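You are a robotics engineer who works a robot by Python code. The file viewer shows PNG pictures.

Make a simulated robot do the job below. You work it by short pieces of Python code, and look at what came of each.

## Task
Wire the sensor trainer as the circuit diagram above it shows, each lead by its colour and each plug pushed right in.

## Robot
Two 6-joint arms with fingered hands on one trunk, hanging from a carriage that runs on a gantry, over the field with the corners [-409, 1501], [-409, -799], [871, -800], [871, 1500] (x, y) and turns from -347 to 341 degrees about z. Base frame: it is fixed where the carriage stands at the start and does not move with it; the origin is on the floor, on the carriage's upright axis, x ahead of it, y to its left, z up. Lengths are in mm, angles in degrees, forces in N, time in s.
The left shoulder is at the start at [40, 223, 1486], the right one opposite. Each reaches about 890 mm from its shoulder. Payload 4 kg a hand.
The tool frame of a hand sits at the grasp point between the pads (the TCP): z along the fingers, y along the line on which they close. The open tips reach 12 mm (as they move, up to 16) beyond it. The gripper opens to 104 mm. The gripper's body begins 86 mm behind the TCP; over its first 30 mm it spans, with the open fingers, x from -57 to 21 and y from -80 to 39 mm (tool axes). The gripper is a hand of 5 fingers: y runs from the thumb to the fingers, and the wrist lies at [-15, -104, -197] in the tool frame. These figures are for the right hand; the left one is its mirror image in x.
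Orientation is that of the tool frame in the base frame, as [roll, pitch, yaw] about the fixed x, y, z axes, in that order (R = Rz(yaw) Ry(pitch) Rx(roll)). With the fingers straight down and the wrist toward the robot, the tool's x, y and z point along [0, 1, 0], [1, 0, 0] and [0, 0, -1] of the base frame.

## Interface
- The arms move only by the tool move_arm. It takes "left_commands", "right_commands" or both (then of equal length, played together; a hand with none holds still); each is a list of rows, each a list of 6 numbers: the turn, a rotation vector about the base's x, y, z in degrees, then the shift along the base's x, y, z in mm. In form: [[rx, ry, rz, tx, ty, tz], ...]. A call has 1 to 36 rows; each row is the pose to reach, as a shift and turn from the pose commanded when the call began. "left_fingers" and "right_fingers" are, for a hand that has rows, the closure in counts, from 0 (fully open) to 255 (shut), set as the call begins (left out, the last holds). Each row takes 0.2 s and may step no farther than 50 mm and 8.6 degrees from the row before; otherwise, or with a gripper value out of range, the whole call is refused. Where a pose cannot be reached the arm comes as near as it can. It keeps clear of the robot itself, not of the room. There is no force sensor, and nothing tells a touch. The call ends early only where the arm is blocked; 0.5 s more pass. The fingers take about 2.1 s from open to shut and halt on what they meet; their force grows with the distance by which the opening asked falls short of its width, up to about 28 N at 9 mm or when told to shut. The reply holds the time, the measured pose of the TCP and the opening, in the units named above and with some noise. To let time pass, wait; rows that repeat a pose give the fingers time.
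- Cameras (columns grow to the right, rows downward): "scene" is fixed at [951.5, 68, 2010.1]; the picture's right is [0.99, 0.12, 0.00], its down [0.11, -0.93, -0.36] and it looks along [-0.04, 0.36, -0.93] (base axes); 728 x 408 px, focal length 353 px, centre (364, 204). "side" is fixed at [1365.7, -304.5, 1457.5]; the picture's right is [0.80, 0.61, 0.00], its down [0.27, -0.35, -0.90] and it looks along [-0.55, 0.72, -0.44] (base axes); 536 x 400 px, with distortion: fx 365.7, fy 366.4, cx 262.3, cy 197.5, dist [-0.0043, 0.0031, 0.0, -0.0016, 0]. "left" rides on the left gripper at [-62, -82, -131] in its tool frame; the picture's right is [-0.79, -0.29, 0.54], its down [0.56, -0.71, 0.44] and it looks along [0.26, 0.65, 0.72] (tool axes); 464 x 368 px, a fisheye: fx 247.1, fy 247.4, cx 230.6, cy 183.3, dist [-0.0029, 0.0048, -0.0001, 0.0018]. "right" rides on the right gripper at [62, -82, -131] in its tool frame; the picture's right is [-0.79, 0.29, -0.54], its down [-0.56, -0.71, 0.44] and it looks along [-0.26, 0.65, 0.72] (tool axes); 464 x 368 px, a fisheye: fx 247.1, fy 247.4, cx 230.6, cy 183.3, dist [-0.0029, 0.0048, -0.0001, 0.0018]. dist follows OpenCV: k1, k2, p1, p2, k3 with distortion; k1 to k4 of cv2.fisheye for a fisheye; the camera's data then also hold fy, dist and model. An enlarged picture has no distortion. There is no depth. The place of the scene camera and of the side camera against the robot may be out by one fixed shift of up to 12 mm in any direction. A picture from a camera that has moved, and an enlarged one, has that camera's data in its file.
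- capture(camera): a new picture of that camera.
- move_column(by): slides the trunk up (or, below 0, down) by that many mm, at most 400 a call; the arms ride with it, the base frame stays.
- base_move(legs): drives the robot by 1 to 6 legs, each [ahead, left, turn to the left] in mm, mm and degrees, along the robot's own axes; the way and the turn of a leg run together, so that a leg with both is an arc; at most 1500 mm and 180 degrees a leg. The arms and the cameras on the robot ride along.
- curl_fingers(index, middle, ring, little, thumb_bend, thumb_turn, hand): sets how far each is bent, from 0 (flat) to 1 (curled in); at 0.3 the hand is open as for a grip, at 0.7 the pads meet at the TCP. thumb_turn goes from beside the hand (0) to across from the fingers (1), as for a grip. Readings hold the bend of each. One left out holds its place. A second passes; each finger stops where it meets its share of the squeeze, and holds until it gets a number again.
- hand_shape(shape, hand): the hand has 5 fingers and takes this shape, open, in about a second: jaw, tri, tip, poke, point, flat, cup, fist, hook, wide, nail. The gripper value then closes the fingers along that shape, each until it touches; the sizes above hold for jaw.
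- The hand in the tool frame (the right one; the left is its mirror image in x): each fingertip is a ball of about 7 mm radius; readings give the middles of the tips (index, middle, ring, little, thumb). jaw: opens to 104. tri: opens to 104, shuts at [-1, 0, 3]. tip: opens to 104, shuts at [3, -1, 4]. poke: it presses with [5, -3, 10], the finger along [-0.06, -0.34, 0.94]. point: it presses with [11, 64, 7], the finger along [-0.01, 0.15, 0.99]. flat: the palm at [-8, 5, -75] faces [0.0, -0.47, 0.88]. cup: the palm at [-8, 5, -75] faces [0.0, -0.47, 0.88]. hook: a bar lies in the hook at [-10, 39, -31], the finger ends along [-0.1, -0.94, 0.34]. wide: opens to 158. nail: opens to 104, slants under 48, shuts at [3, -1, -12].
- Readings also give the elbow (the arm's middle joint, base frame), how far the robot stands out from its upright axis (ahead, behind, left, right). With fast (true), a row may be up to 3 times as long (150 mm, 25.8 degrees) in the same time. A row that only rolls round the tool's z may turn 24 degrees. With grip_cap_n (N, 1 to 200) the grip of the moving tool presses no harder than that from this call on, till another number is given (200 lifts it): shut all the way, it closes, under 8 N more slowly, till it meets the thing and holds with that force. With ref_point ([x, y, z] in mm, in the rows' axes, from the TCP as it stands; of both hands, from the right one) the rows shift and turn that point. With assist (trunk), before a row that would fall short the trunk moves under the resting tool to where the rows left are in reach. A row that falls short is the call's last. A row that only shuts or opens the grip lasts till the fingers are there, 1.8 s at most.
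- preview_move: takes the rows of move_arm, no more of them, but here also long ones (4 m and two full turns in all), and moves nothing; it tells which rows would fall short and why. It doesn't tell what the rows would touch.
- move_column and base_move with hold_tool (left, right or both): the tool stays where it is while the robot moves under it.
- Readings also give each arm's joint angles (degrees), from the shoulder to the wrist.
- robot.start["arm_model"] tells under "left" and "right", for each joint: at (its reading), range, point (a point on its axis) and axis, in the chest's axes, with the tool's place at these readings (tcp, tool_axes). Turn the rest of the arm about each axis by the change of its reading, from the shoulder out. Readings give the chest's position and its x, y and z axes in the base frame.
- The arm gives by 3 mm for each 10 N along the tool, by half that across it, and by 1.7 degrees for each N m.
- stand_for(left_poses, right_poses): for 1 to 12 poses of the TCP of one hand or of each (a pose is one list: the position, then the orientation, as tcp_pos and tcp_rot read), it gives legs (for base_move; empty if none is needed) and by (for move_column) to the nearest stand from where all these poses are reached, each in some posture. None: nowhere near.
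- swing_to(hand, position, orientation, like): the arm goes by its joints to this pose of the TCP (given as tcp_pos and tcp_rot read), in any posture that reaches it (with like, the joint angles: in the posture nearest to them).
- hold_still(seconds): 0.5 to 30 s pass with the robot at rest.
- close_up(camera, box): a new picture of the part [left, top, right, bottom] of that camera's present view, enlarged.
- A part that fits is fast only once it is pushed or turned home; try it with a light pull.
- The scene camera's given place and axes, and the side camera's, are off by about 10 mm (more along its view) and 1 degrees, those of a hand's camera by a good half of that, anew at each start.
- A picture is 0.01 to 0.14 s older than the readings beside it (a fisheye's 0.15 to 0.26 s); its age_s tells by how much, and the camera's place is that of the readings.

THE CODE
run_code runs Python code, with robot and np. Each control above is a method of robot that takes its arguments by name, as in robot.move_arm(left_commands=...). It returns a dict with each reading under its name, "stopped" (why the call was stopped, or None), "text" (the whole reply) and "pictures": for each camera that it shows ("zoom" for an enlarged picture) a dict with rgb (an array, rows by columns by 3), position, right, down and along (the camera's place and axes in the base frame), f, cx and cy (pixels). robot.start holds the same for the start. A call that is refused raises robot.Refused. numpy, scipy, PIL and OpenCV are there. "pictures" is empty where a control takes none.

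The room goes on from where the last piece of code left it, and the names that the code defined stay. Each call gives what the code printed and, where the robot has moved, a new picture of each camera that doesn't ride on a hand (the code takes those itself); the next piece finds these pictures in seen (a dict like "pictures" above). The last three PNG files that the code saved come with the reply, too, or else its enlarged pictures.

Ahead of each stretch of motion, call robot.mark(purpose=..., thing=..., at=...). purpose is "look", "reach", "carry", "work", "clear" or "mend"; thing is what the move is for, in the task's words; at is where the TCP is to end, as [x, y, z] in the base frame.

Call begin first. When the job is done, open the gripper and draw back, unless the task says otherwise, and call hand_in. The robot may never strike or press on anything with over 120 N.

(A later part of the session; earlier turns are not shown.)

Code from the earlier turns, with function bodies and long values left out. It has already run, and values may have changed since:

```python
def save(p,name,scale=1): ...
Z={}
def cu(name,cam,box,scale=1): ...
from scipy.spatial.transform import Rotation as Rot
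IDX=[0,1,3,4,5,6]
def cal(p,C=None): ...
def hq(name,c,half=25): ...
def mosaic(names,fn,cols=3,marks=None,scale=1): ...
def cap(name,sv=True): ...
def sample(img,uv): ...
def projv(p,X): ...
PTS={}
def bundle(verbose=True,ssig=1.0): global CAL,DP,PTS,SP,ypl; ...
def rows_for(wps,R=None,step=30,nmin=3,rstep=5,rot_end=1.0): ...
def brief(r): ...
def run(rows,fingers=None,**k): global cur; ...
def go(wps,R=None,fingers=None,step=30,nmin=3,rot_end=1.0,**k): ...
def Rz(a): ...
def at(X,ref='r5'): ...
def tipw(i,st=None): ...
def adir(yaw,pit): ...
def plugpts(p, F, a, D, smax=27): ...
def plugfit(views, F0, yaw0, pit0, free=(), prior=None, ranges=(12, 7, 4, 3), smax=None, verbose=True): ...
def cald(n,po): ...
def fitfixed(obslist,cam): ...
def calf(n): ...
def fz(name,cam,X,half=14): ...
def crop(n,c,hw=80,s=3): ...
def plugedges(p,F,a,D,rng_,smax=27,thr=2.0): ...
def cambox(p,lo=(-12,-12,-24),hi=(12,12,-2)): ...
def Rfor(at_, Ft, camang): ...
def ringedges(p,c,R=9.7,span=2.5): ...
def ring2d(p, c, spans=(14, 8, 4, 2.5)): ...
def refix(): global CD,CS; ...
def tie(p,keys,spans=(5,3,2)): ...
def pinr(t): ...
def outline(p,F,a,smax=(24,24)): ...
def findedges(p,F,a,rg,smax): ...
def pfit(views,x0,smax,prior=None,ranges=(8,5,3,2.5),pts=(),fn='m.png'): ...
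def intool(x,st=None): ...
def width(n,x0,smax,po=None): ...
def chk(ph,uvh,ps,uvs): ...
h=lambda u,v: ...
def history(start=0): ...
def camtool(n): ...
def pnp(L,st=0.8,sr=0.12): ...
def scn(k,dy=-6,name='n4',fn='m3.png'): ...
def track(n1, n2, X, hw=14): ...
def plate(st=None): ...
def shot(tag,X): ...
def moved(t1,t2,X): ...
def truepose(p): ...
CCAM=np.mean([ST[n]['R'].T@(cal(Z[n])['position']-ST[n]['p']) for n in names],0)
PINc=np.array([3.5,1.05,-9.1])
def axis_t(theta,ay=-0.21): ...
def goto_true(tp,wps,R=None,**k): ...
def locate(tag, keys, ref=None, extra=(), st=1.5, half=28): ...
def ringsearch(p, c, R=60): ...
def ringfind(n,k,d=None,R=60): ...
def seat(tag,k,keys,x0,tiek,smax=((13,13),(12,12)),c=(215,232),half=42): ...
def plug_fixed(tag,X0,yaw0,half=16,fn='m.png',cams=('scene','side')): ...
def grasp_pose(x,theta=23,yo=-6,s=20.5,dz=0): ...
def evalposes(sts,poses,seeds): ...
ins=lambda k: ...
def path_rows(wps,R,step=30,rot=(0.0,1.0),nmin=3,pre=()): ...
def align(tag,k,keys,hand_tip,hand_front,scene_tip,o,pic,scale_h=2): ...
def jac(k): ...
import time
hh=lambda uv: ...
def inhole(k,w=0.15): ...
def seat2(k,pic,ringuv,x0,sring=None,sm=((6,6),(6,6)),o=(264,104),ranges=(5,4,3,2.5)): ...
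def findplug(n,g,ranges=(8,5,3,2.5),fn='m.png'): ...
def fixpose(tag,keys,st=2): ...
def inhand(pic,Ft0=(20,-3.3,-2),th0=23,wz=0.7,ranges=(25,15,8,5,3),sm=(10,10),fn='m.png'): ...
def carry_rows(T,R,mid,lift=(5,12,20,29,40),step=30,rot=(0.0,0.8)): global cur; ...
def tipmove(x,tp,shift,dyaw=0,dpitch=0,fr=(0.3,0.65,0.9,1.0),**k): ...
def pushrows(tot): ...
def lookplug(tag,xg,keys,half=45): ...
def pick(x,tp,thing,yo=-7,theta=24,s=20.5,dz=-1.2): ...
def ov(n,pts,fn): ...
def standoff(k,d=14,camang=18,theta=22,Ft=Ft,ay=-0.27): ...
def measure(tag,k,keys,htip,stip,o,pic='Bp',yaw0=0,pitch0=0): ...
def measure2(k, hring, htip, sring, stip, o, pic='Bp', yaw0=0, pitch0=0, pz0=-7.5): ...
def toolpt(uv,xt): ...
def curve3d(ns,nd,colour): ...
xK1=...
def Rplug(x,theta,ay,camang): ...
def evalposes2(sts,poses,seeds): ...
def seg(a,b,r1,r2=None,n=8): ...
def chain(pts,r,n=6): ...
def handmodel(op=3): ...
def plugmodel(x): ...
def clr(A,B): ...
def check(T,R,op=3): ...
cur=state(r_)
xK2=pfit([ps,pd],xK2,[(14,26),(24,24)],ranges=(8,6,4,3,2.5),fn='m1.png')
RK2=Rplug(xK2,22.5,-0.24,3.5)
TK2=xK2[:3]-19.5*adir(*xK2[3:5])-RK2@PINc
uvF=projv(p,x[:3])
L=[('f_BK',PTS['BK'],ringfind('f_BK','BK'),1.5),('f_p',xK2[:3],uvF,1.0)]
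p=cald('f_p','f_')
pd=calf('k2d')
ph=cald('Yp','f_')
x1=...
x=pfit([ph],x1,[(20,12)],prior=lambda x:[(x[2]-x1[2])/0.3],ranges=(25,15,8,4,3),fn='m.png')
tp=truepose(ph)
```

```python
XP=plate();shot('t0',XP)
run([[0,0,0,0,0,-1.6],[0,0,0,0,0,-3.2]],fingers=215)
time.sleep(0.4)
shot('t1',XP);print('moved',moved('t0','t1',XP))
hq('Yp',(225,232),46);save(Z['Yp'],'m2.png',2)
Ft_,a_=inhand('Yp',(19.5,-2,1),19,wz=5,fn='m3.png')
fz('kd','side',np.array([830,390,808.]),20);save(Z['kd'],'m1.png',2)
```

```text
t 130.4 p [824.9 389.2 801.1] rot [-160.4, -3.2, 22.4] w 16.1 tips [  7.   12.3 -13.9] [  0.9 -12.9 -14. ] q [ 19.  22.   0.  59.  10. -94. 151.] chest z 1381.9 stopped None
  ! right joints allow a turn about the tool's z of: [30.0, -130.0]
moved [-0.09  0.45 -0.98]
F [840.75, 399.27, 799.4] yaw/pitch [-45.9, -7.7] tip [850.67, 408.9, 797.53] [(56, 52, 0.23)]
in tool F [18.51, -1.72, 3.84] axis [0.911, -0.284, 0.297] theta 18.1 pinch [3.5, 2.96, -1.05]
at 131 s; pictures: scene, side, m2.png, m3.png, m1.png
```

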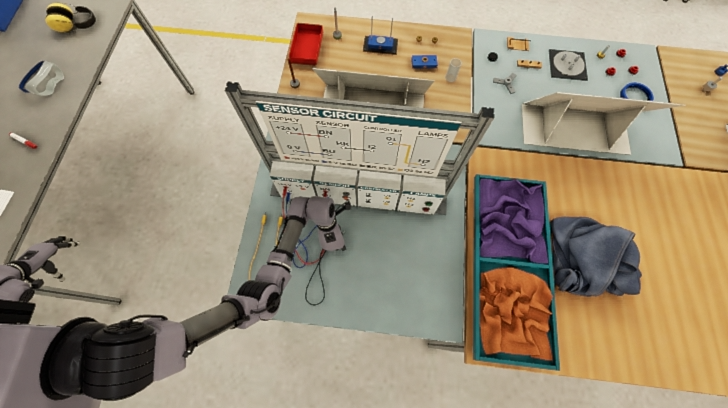

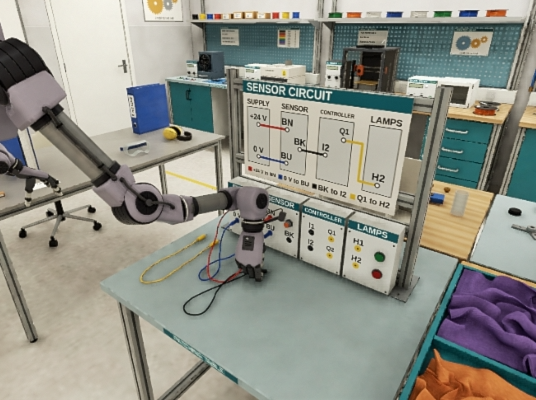

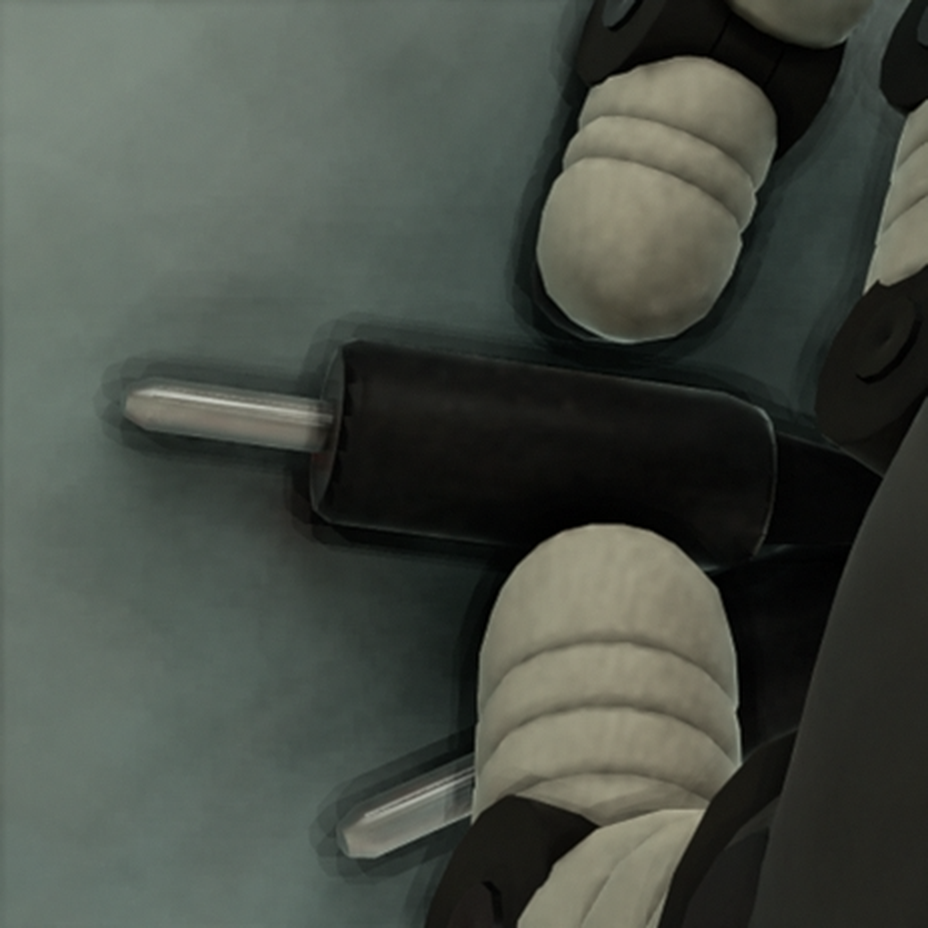

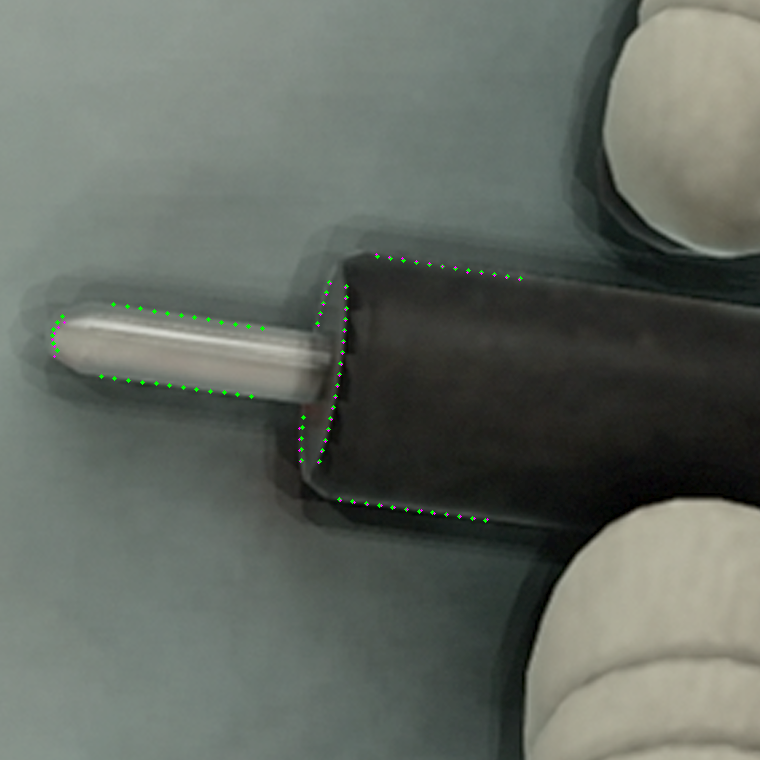

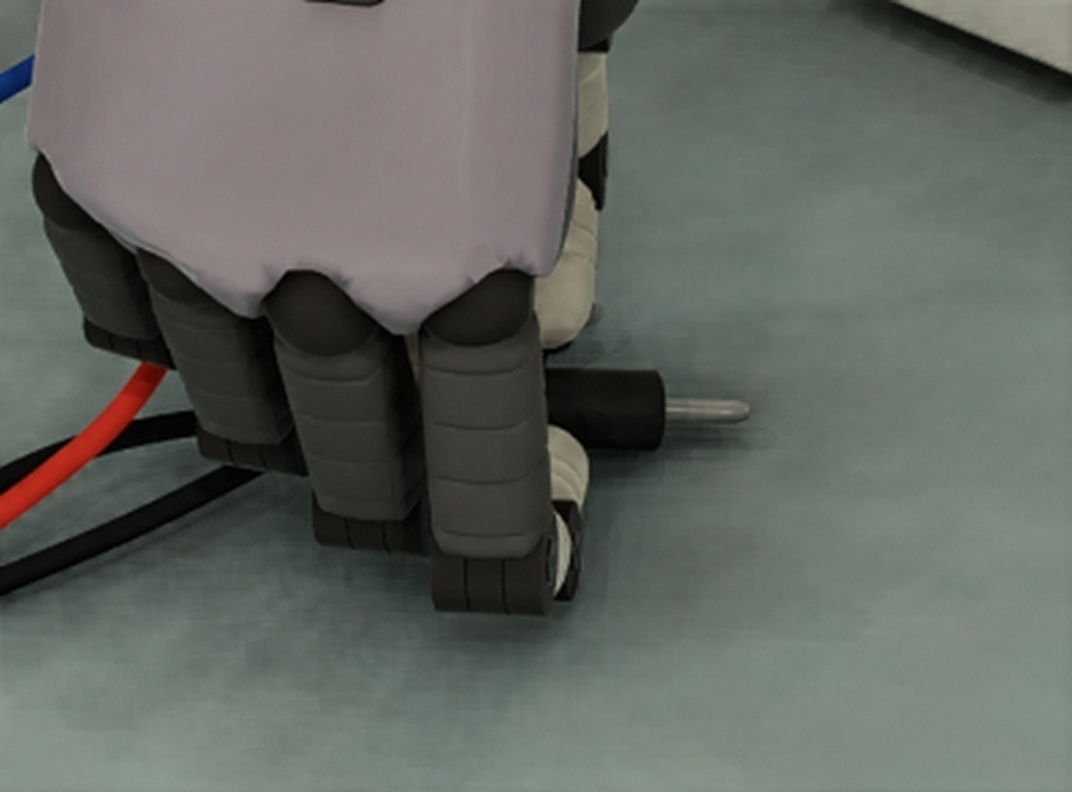

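```python
fz('k2d','side',np.array([838,395,805.]),18);pd=calf('k2d');pd['skip']=()
x1=pfit([pd],[843.6,401.8,803.4,-46.5,-7.7],[(8,8)],prior=lambda x:[(x[2]-803.3)/0.05,(x[3]+46.5)/0.5],ranges=(12,8,5,3,2.5),fn='m1.png')
print('true tcp from plug',x1[:3]-cur['R']@[19.3,-3,1.5],'reading',cur['p'])
Tc=TK2+[0,0,-2.7];print('commanded',Tc)
xg=x1.copy();xg[4]=-9
for th_ in (19,22):
    R=Rplug(xg,th_,-0.27,19);T=xg[:3]-6.5*adir(*xg[3:5])-R@PINc
    print(th_,T,{k:round(float(v),1) for k,v in check(T,R,5).items()})
    Q,mg=evalposes2([(338.2,-76.5,93.8,1381.5)],[(T,R),(T+[35,45,5],Rz(10)@R),grasp_pose(np.array([880,447,803.4,-35,0]),24,-9,20,-1)],[cur['q'][IDX]]);print(Q[0].round(),mg.round())
```

```text
F [842.93, 403.42, 803.3] yaw/pitch [-46.6, -7.4] tip [852.98, 412.93, 801.5] [(42, 38, 0.17)]
true tcp from plug [826.36 392.99 802.63] reading [824.9 389.2 801.1]
commanded [824.62 390.68 796.65]
19 [835.44 399.76 794.96] {'k1b': 5.7, 'k1p': -1.8, 'k2c': -0.2, 'red_l': -3.6, 'red_p': -5.6, 'th': 809.8, 'ix': 806.6, 'ixlow': 2.6, 'tab': 12.2}
[[ 34.  16.  30. -10. -89. 150.]
 [ 40.  17.  22. -13. -80. 140.]
 [ 27.  15.  36. -26. -73. 148.]] [[ 14. -20.  16.]]
22 [835.81 400.08 794.89] {'k1b': 4.2, 'k1p': -1.9, 'k2c': -2.2, 'red_l': -3.3, 'red_p': -7.1, 'th': 809.8, 'ix': 806.6, 'ixlow': 2.6, 'tab': 11.1}
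[[ 32.  16.  35. -11. -89. 153.]
 [ 39.  17.  22. -15. -78. 143.]
 [ 27.  15.  36. -26. -73. 148.]] [[ 11. -13.  16.]]
at 131 s; pictures: m1.png
```

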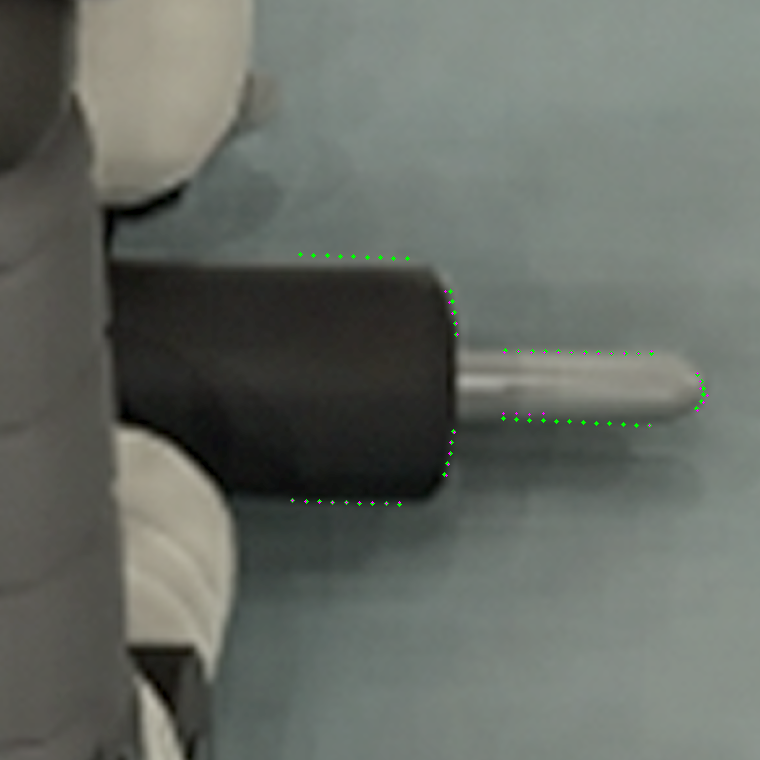

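```python
xg=np.array([843.3,402.3,803.4,-46.5,-9.])
RF=Rplug(xg,20,-0.26,17.5);TF=xg[:3]-6.8*adir(*xg[3:5])-RF@PINc;print(TF,{k:round(float(v),1) for k,v in check(TF,RF,5).items()})
rv=Rot.from_matrix(RF@RK2.T).as_rotvec(degrees=True);dT=TF-Tc;print(rv,dT)
rows=[np.r_[0*rv,0,0,5.5],np.r_[0.1*rv,0.2*dT[:2],8.5],np.r_[0.35*rv,0.65*dT[:2],8.5],np.r_[0.7*rv,dT[:2],7],np.r_[rv,dT[:2],dT[2]+4.5],np.r_[rv,dT[:2],dT[2]+1.8],np.r_[rv,dT[:2],dT[2]+0.3]]
rows=[list(map(float,w)) for w in rows];pv=robot.preview_move(right_commands=rows)['text'];print(pv[:200])
if pv.startswith('every'):
    robot.mark(purpose='mend',thing='black plug lying on the other black plug',at=[float(v) for v in TF])
    run(rows,fingers=203)
    time.sleep(0.4)
    hq('Yp',(232,232),46);save(Z['Yp'],'m2.png',2)
    fz('kd','side',np.array([835,395,808.]),20);save(Z['kd'],'m1.png',2)
```

```text
[835.54 398.73 795.15] {'k1b': 4.3, 'k1p': -1.0, 'k2c': -0.2, 'red_l': -5.0, 'red_p': -2.9, 'th': 810.5, 'ix': 806.4, 'ixlow': 2.4, 'tab': 11.2}
[ -9.18 -10.38   1.88] [10.92  8.05 -1.5 ]
every row is in reach
right fingertips at the last pose, as now bent (base frame): [[845.0, 385.0, 807.0], [819.0, 387.0, 841.0], [803.0, 381.0, 848.0], [787.0, 376.0, 852.0], [825.0, 409.0, 811.0]]
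t 132.9 p [832.3 396.6 796.1] rot [-172.8, -8.6, 25.9] w 23.0 tips [  8.   17.1 -12.5] [ -0.1 -19.4 -12.3] q [ 30.  17.   0.  38.  -8. -91. 150.] chest z 1381.8 stopped None
  ! right joints allow a turn about the tool's z of: [20.0, -250.0]
at 133 s; pictures: scene, side, m2.png, m1.png
```

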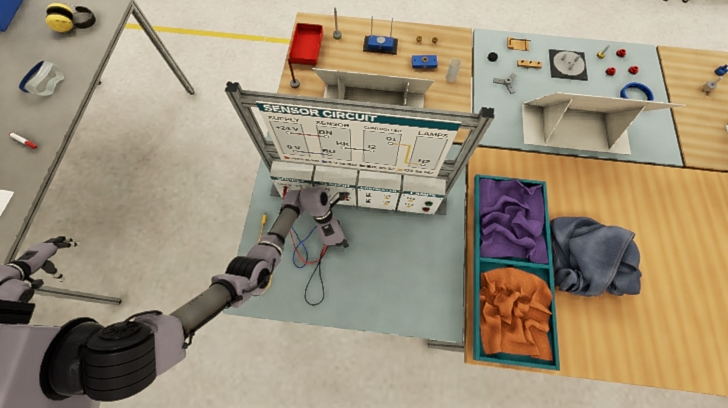

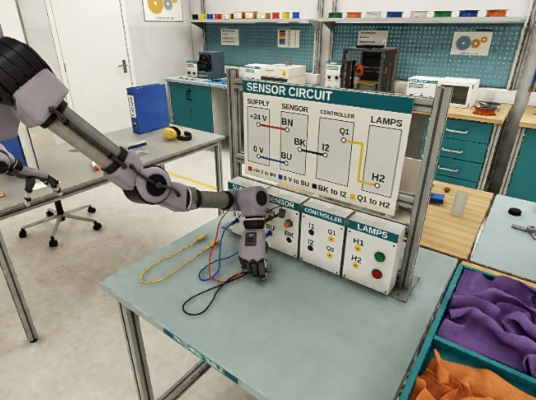

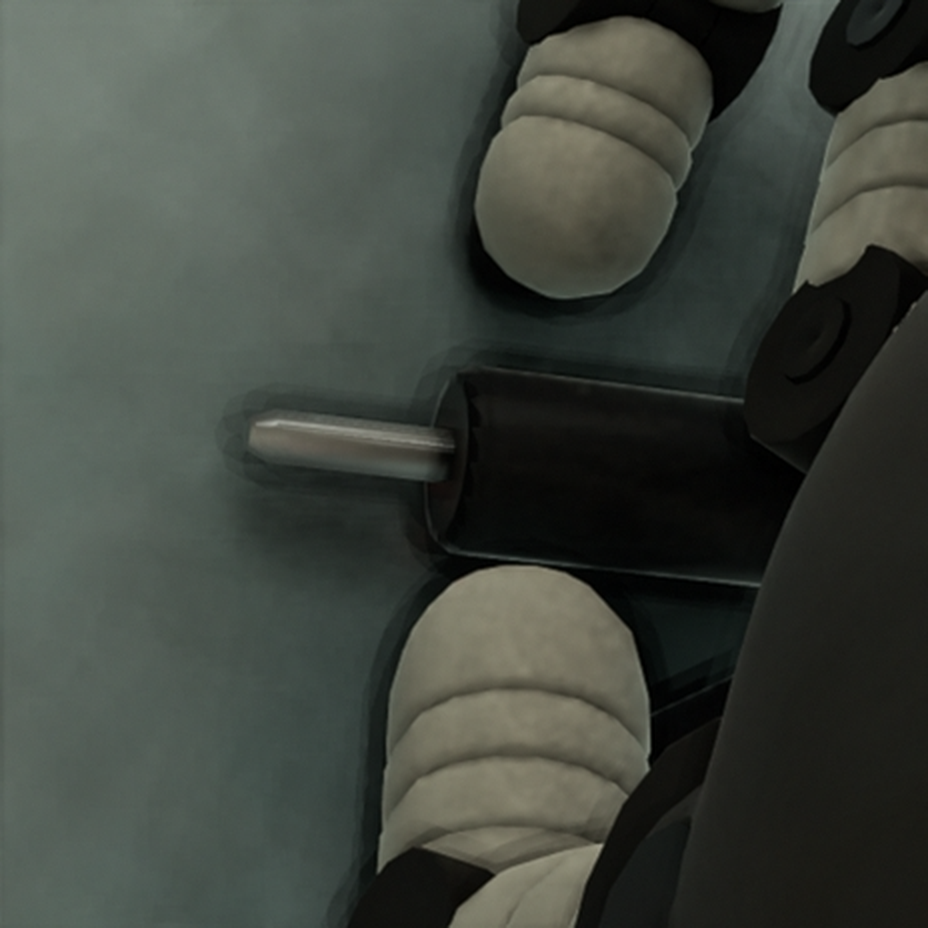

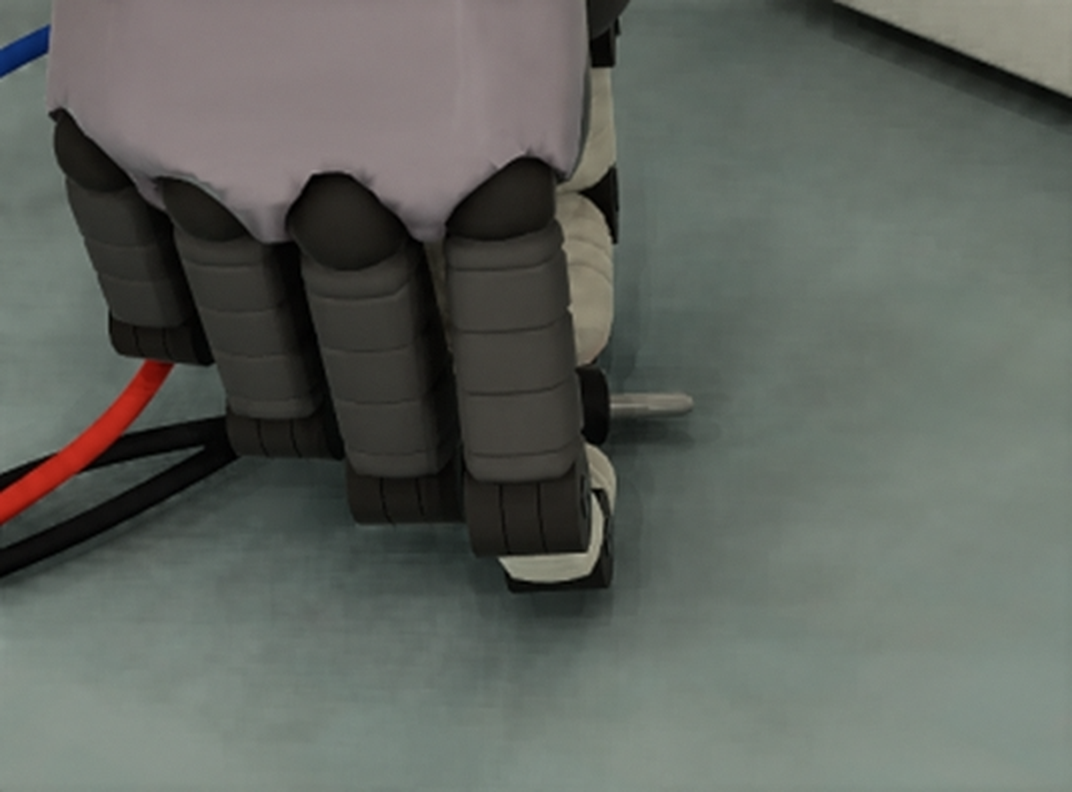

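```python
run([[0]*6,[0]*6,[0,0,0,0,0,0.4],[0,0,0,0,0,0.8]],fingers=255,grip_cap_n=7)
time.sleep(0.4)
hq('Yp',(232,232),46);save(Z['Yp'],'m2.png',2)
Ft_,a_=inhand('Yp',(9.5,-0.5,-5),16,wz=2,sm=(4,4),fn='m3.png')
# path that draws the plug clear along the table
xE=np.array([882,449,803.4,-35,0.]);TE,RE=grasp_pose(xE,23,-9.5,6.5,2.5)
Tc=TF+[0,0,1.1];rv=Rot.from_matrix(RE@RF.T).as_rotvec(degrees=True);dT=TE-Tc;print(TE,rv,dT)
xk1=xK1+[-4,1,0,4,0];k1b,k1p=plugmodel(xk1)
rows=[np.r_[a*rv,b*dT[:2],z] for a,b,z in ((0,0.03,4),(0.15,0.14,7),(0.35,0.32,8),(0.55,0.52,8),(0.75,0.72,7),(0.92,0.89,dT[2]+3.5),(1,0.98,dT[2]+1),(1,1,dT[2]))]
for w in rows:
    Tw=Tc+w[3:];Rw=Rot.from_rotvec(w[:3],degrees=True).as_matrix()@RF;print(Tw.round(),{k:round(float(v),1) for k,v in check(Tw,Rw,0).items()},'cam',(Tw+Rw@CCAM).round())
rows=[list(map(float,w)) for w in rows];print(robot.preview_move(right_commands=rows)['text'][:300])
```

```text
t 135.0 p [833.4 397.6 795.6] rot [-172.8, -8.6, 25.9] w 5.1 tips [  5.9   6.8 -11.9] [  0.1 -13.3 -12.5] q [ 30.  17.   0.  38.  -8. -90. 150.] chest z 1381.8 stopped None
  ! right joints allow a turn about the tool's z of: [20.0, -250.0]
F [840.28, 402.08, 804.03] yaw/pitch [-44.0, -7.4] tip [849.9, 412.03, 802.24] [(29, 21, 0.42)]
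in tool F [8.95, -1.73, -6.99] axis [0.901, -0.305, 0.308] theta 18.8 pinch [3.5, 0.12, -8.86]
[877.15 445.   796.25] [  5.27 -12.73  17.19] [41.62 46.27 -0.  ]
[837. 400. 800.] {'k1b': 6.9, 'k1p': 7.8, 'k2c': 4.5, 'red_l': -4.6, 'red_p': 0.4, 'th': 815.0, 'ix': 812.1, 'ixlow': 8.1, 'tab': 16.3} cam [849. 474. 951.]
[841. 405. 803.] {'k1b': 13.3, 'k1p': 11.8, 'k2c': 7.8, 'red_l': -0.7, 'red_p': 0.5, 'th': 817.9, 'ix': 815.3, 'ixlow': 11.3, 'tab': 18.9} cam [846. 477. 955.]
[849. 414. 804.] {'k1b': 16.2, 'k1p': 17.8, 'k2c': 8.8, 'red_l': 6.9, 'red_p': -0.9, 'th': 818.7, 'ix': 816.6, 'ixlow': 12.6, 'tab': 19.1} cam [842. 483. 958.]
[857. 423. 804.] {'k1b': 15.5, 'k1p': 22.5, 'k2c': 9.7, 'red_l': 16.3, 'red_p': -1.0, 'th': 818.4, 'ix': 816.9, 'ixlow': 12.9, 'tab': 17.6} cam [839. 488. 958.]
[866. 432. 803.] {'k1b': 16.2, 'k1p': 22.6, 'k2c': 10.3, 'red_l': 26.5, 'red_p': -5.3, 'th': 817.0, 'ix': 816.2, 'ixlow': 12.2, 'tab': 15.3} cam [837. 494. 957.]
[873. 440. 800.] {'k1b': 14.3, 'k1p': 18.8, 'k2c': 13.3, 'red_l': 36.4, 'red_p': -8.4, 'th': 813.2, 'ix': 813.0, 'ixlow': 9.0, 'tab': 10.7} cam [835. 497. 954.]
[876. 444. 797.] {'k1b': 13.7, 'k1p': 18.1, 'k2c': 16.7, 'red_l': 42.0, 'red_p': -7.9, 'th': 810.5, 'ix': 810.6, 'ixlow': 6.6, 'tab': 7.7} cam [835. 499. 951.]
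[877. 445. 796.] {'k1b': 13.5, 'k1p': 17.8, 'k2c': 17.4, 'red_l': 43.5, 'red_p': -7.5, 'th': 809.5, 'ix': 809.6, 'ixlow': 5.6, 'tab': 6.7} cam [836. 500. 950.]
every row is in reach
right fingertips at the last pose, as now bent (base frame): [[881.0, 438.0, 810.0], [854.0, 421.0, 845.0], [839.0, 409.0, 846.0], [826.0, 400.0, 846.0], [862.0, 448.0, 810.0]]
at 135 s; pictures: scene, side, m2.png, m3.png
```

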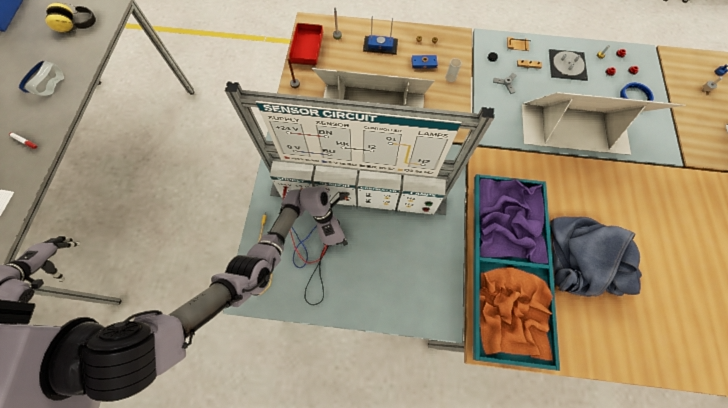

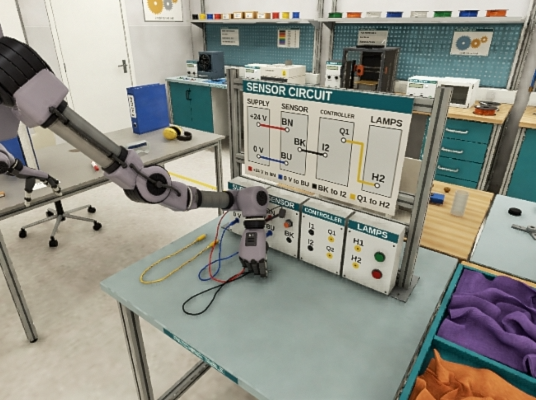

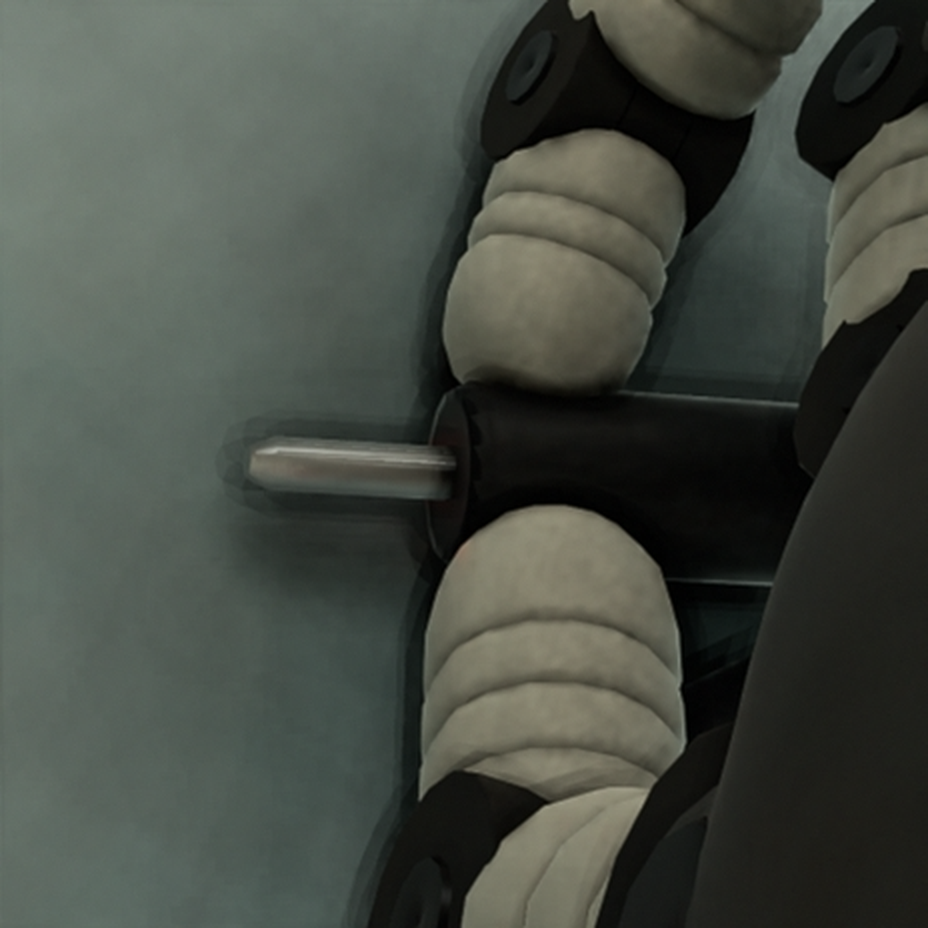

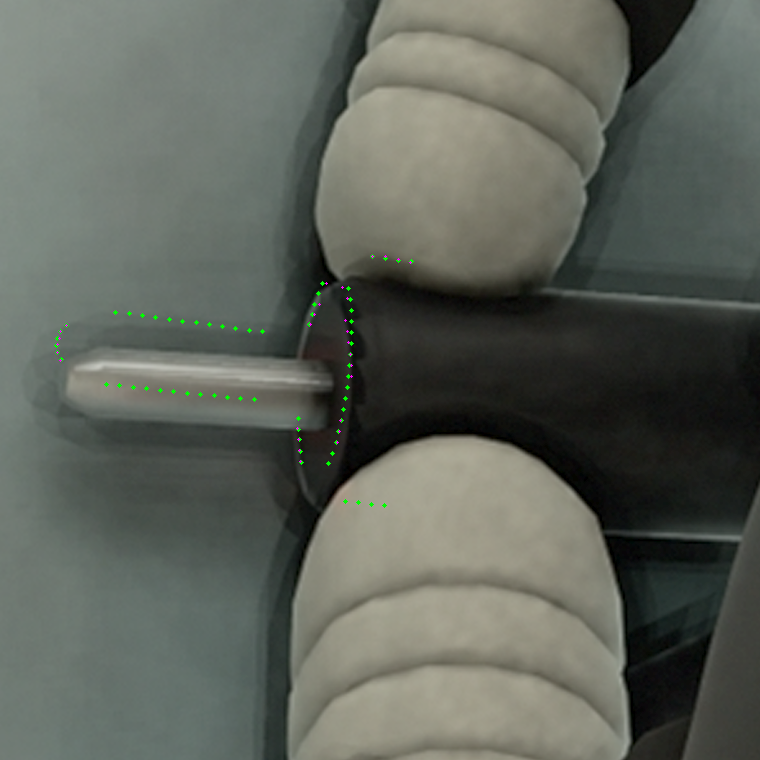

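```python
xE=np.array([890,437,803.4,-37,0.]);TE,RE=grasp_pose(xE,23,-9.5,6.5,2.0)
T2,R2_=grasp_pose(xE,24,-8,20,0);print('regrip',T2,{k:round(float(v),1) for k,v in check(T2,R2_,6).items()},'cam',T2+R2_@CCAM)
Q,mg=evalposes2([(338.2,-76.5,93.8,1381.5)],[(TE,RE),(T2,R2_),(T2+[0,0,40],R2_)],[cur['q'][IDX]]);print(Q[0].round(),mg.round())
rv=Rot.from_matrix(RE@RF.T).as_rotvec(degrees=True);dT=TE-Tc;print(TE,rv,dT)
rows=[np.r_[a*rv,b*dT[:2],z] for a,b,z in ((0,0.03,3),(0.18,0.14,5),(0.4,0.32,6),(0.6,0.52,6),(0.8,0.72,5),(0.95,0.89,dT[2]+3),(1,0.98,dT[2]+1),(1,1,dT[2]))]
for w in rows:
    Tw=Tc+w[3:];Rw=Rot.from_rotvec(w[:3],degrees=True).as_matrix()@RF;print(Tw.round(),{k:round(float(v),1) for k,v in check(Tw,Rw,0).items()},'cam',(Tw+Rw@CCAM).round())
rows=[list(map(float,w)) for w in rows];pv=robot.preview_move(right_commands=rows)['text'];print(pv[:300])
```

```text
regrip [876.98 422.48 793.75] {'k1b': 14.5, 'k1p': 25.2, 'k2c': 7.0, 'red_l': 33.1, 'red_p': -5.3, 'th': 807.3, 'ix': 806.7, 'ixlow': 2.7, 'tab': 3.5} cam [834.35 476.31 947.46]
[[ 31.  17.  29. -25. -72. 149.]
 [ 25.  16.  38. -25. -74. 148.]
 [ 21.  18.  52. -22. -83. 144.]] [[15. 16. 20.]]
[885.02 433.17 795.75] [  5.05 -12.81  15.2 ] [49.48 34.45 -0.5 ]
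[837. 400. 799.] {'k1b': 6.4, 'k1p': 7.2, 'k2c': 3.8, 'red_l': -4.3, 'red_p': -0.1, 'th': 814.0, 'ix': 811.1, 'ixlow': 7.1, 'tab': 15.3} cam [850. 474. 950.]
[842. 404. 801.] {'k1b': 12.1, 'k1p': 10.9, 'k2c': 6.2, 'red_l': -0.2, 'red_p': 0.2, 'th': 815.8, 'ix': 813.4, 'ixlow': 9.4, 'tab': 16.9} cam [845. 475. 953.]
[851. 410. 802.] {'k1b': 15.5, 'k1p': 17.1, 'k2c': 8.1, 'red_l': 7.8, 'red_p': 0.3, 'th': 816.6, 'ix': 814.7, 'ixlow': 10.7, 'tab': 16.7} cam [843. 478. 956.]
[861. 417. 802.] {'k1b': 15.5, 'k1p': 24.2, 'k2c': 9.8, 'red_l': 17.8, 'red_p': -0.3, 'th': 816.3, 'ix': 815.0, 'ixlow': 11.0, 'tab': 15.3} cam [842. 482. 956.]
[871. 424. 801.] {'k1b': 16.8, 'k1p': 25.4, 'k2c': 10.8, 'red_l': 28.2, 'red_p': -2.4, 'th': 814.9, 'ix': 814.3, 'ixlow': 10.3, 'tab': 13.0} cam [842. 485. 955.]
[880. 429. 799.] {'k1b': 18.3, 'k1p': 24.4, 'k2c': 13.8, 'red_l': 37.7, 'red_p': -2.2, 'th': 812.1, 'ix': 812.0, 'ixlow': 8.0, 'tab': 9.5} cam [843. 487. 952.]
[884. 432. 797.] {'k1b': 19.7, 'k1p': 24.9, 'k2c': 16.6, 'red_l': 43.1, 'red_p': -0.4, 'th': 810.0, 'ix': 810.1, 'ixlow': 6.1, 'tab': 7.2} cam [845. 489. 950.]
[885. 433. 796.] {'k1b': 19.8, 'k1p': 24.8, 'k2c': 17.2, 'red_l': 44.5, 'red_p': 0.1, 'th': 809.0, 'ix': 809.1, 'ixlow': 5.1, 'tab': 6.2} cam [846. 490. 949.]
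every row is in reach
right fingertips at the last pose, as now bent (base frame): [[889.0, 426.0, 809.0], [861.0, 409.0, 845.0], [846.0, 399.0, 846.0], [832.0, 390.0, 845.0], [870.0, 437.0, 809.0]]
at 135 s; pictures: scene, side
```

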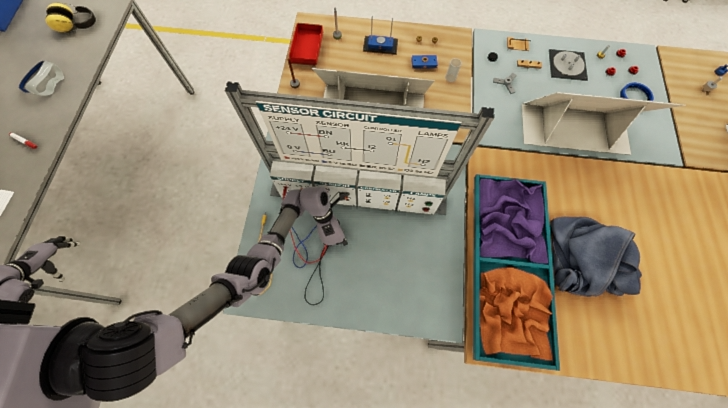

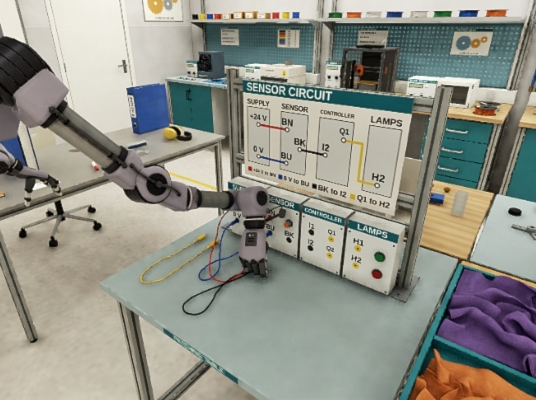

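```python
robot.mark(purpose='mend',thing='draw the black plug clear of the other black plug',at=[float(v) for v in TE])
run(rows,fingers=255,grip_cap_n=7)
time.sleep(0.4)
cap('g_r');hq('Yp',(232,232),46);save(Z['Yp'],'m2.png',2)
fz('kd','side',np.array([840,400,815.]),36);save(Z['kd'],'m1.png',2)
```

```text
t 137.0 p [884.6 430.1 795.8] rot [-175.6, -21.7, 41.9] w 5.1 tips [  5.9   6.8 -11.9] [  0.1 -13.3 -12.5] q [ 30.  17.   0.  30. -24. -72. 149.] chest z 1383.0 stopped None
  ! right joints allow a turn about the tool's z of: [10.0, -110.0]
at 137 s; pictures: scene, side, g_r.png, m2.png, m1.png
```

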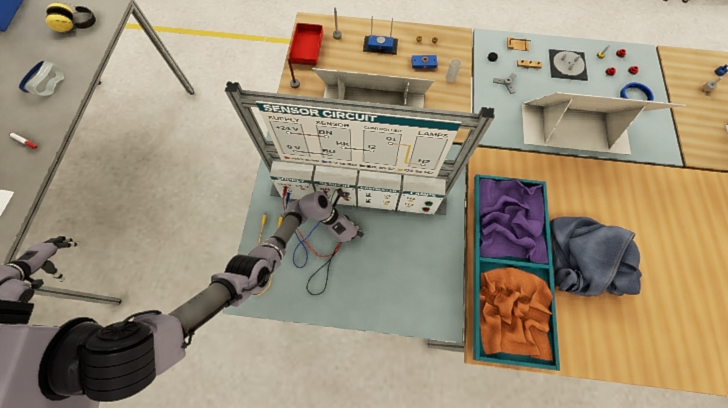

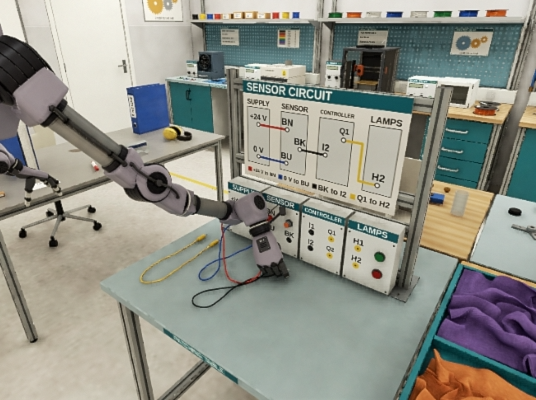

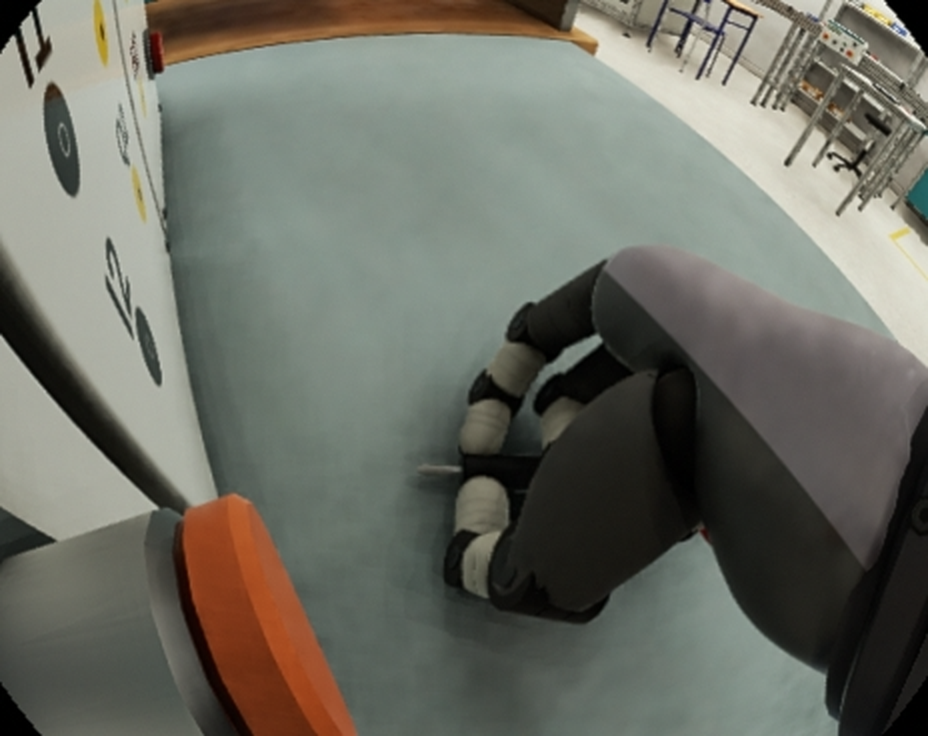

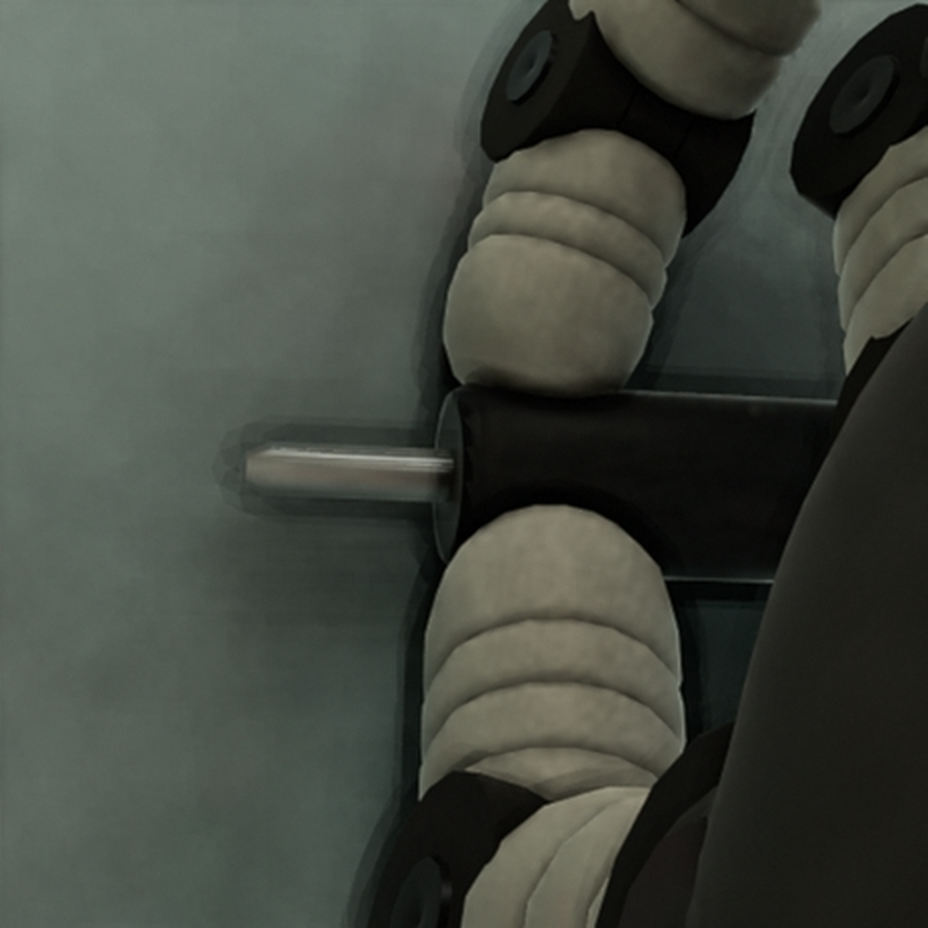

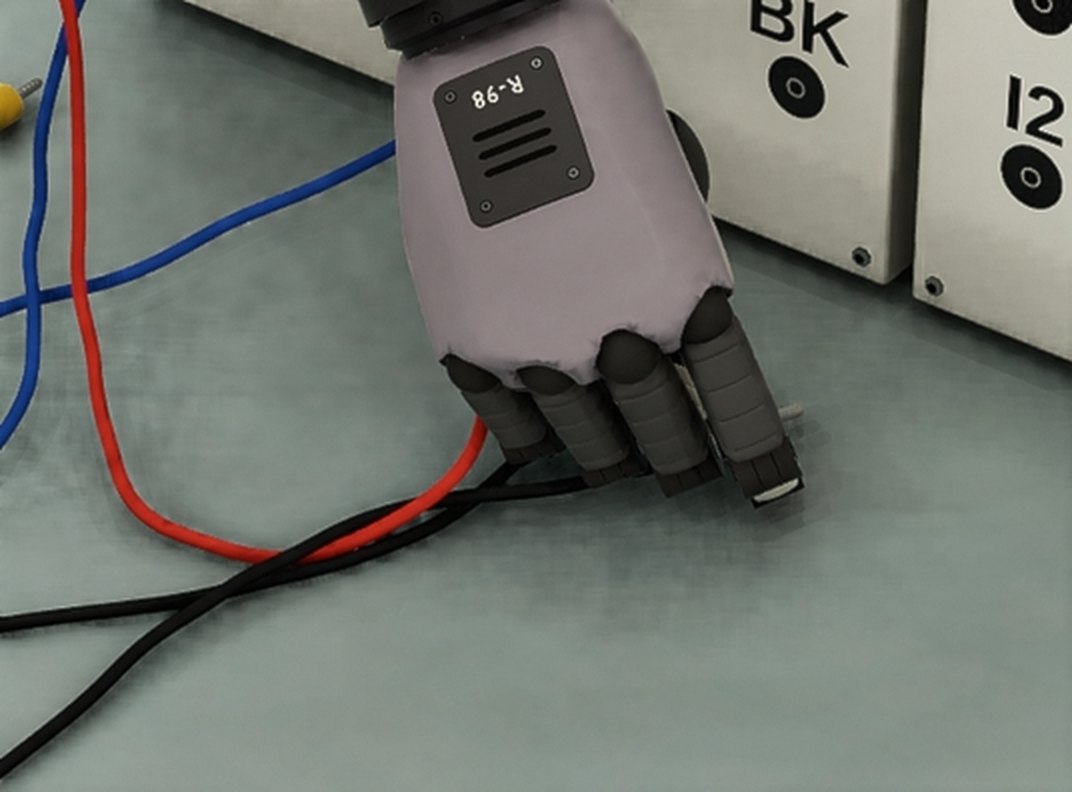

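```python
cu('ov','scene',[295,215,375,275],2)
hq('hz',(330,300),60);save(Z['hz'],'m2.png',2)
fz('kd','side',np.array([835,385,805.]),18);mosaic([(255*(Z['kd']['rgb']/255.)**0.6).astype(np.uint8)],'m1.png',cols=1,scale=2)
print(cur['tips'])
```

```text
ov (408, 728, 3) 2402.7 561.2 -74.8
[[  5.9   6.8 -11.9]
 [ -9.9  -1.5 -58.8]
 [-27.2  -4.6 -66.6]
 [-43.   -8.4 -70.2]
 [  0.1 -13.3 -12.5]]
at 137 s; pictures: ov.png, m2.png, m1.png
```

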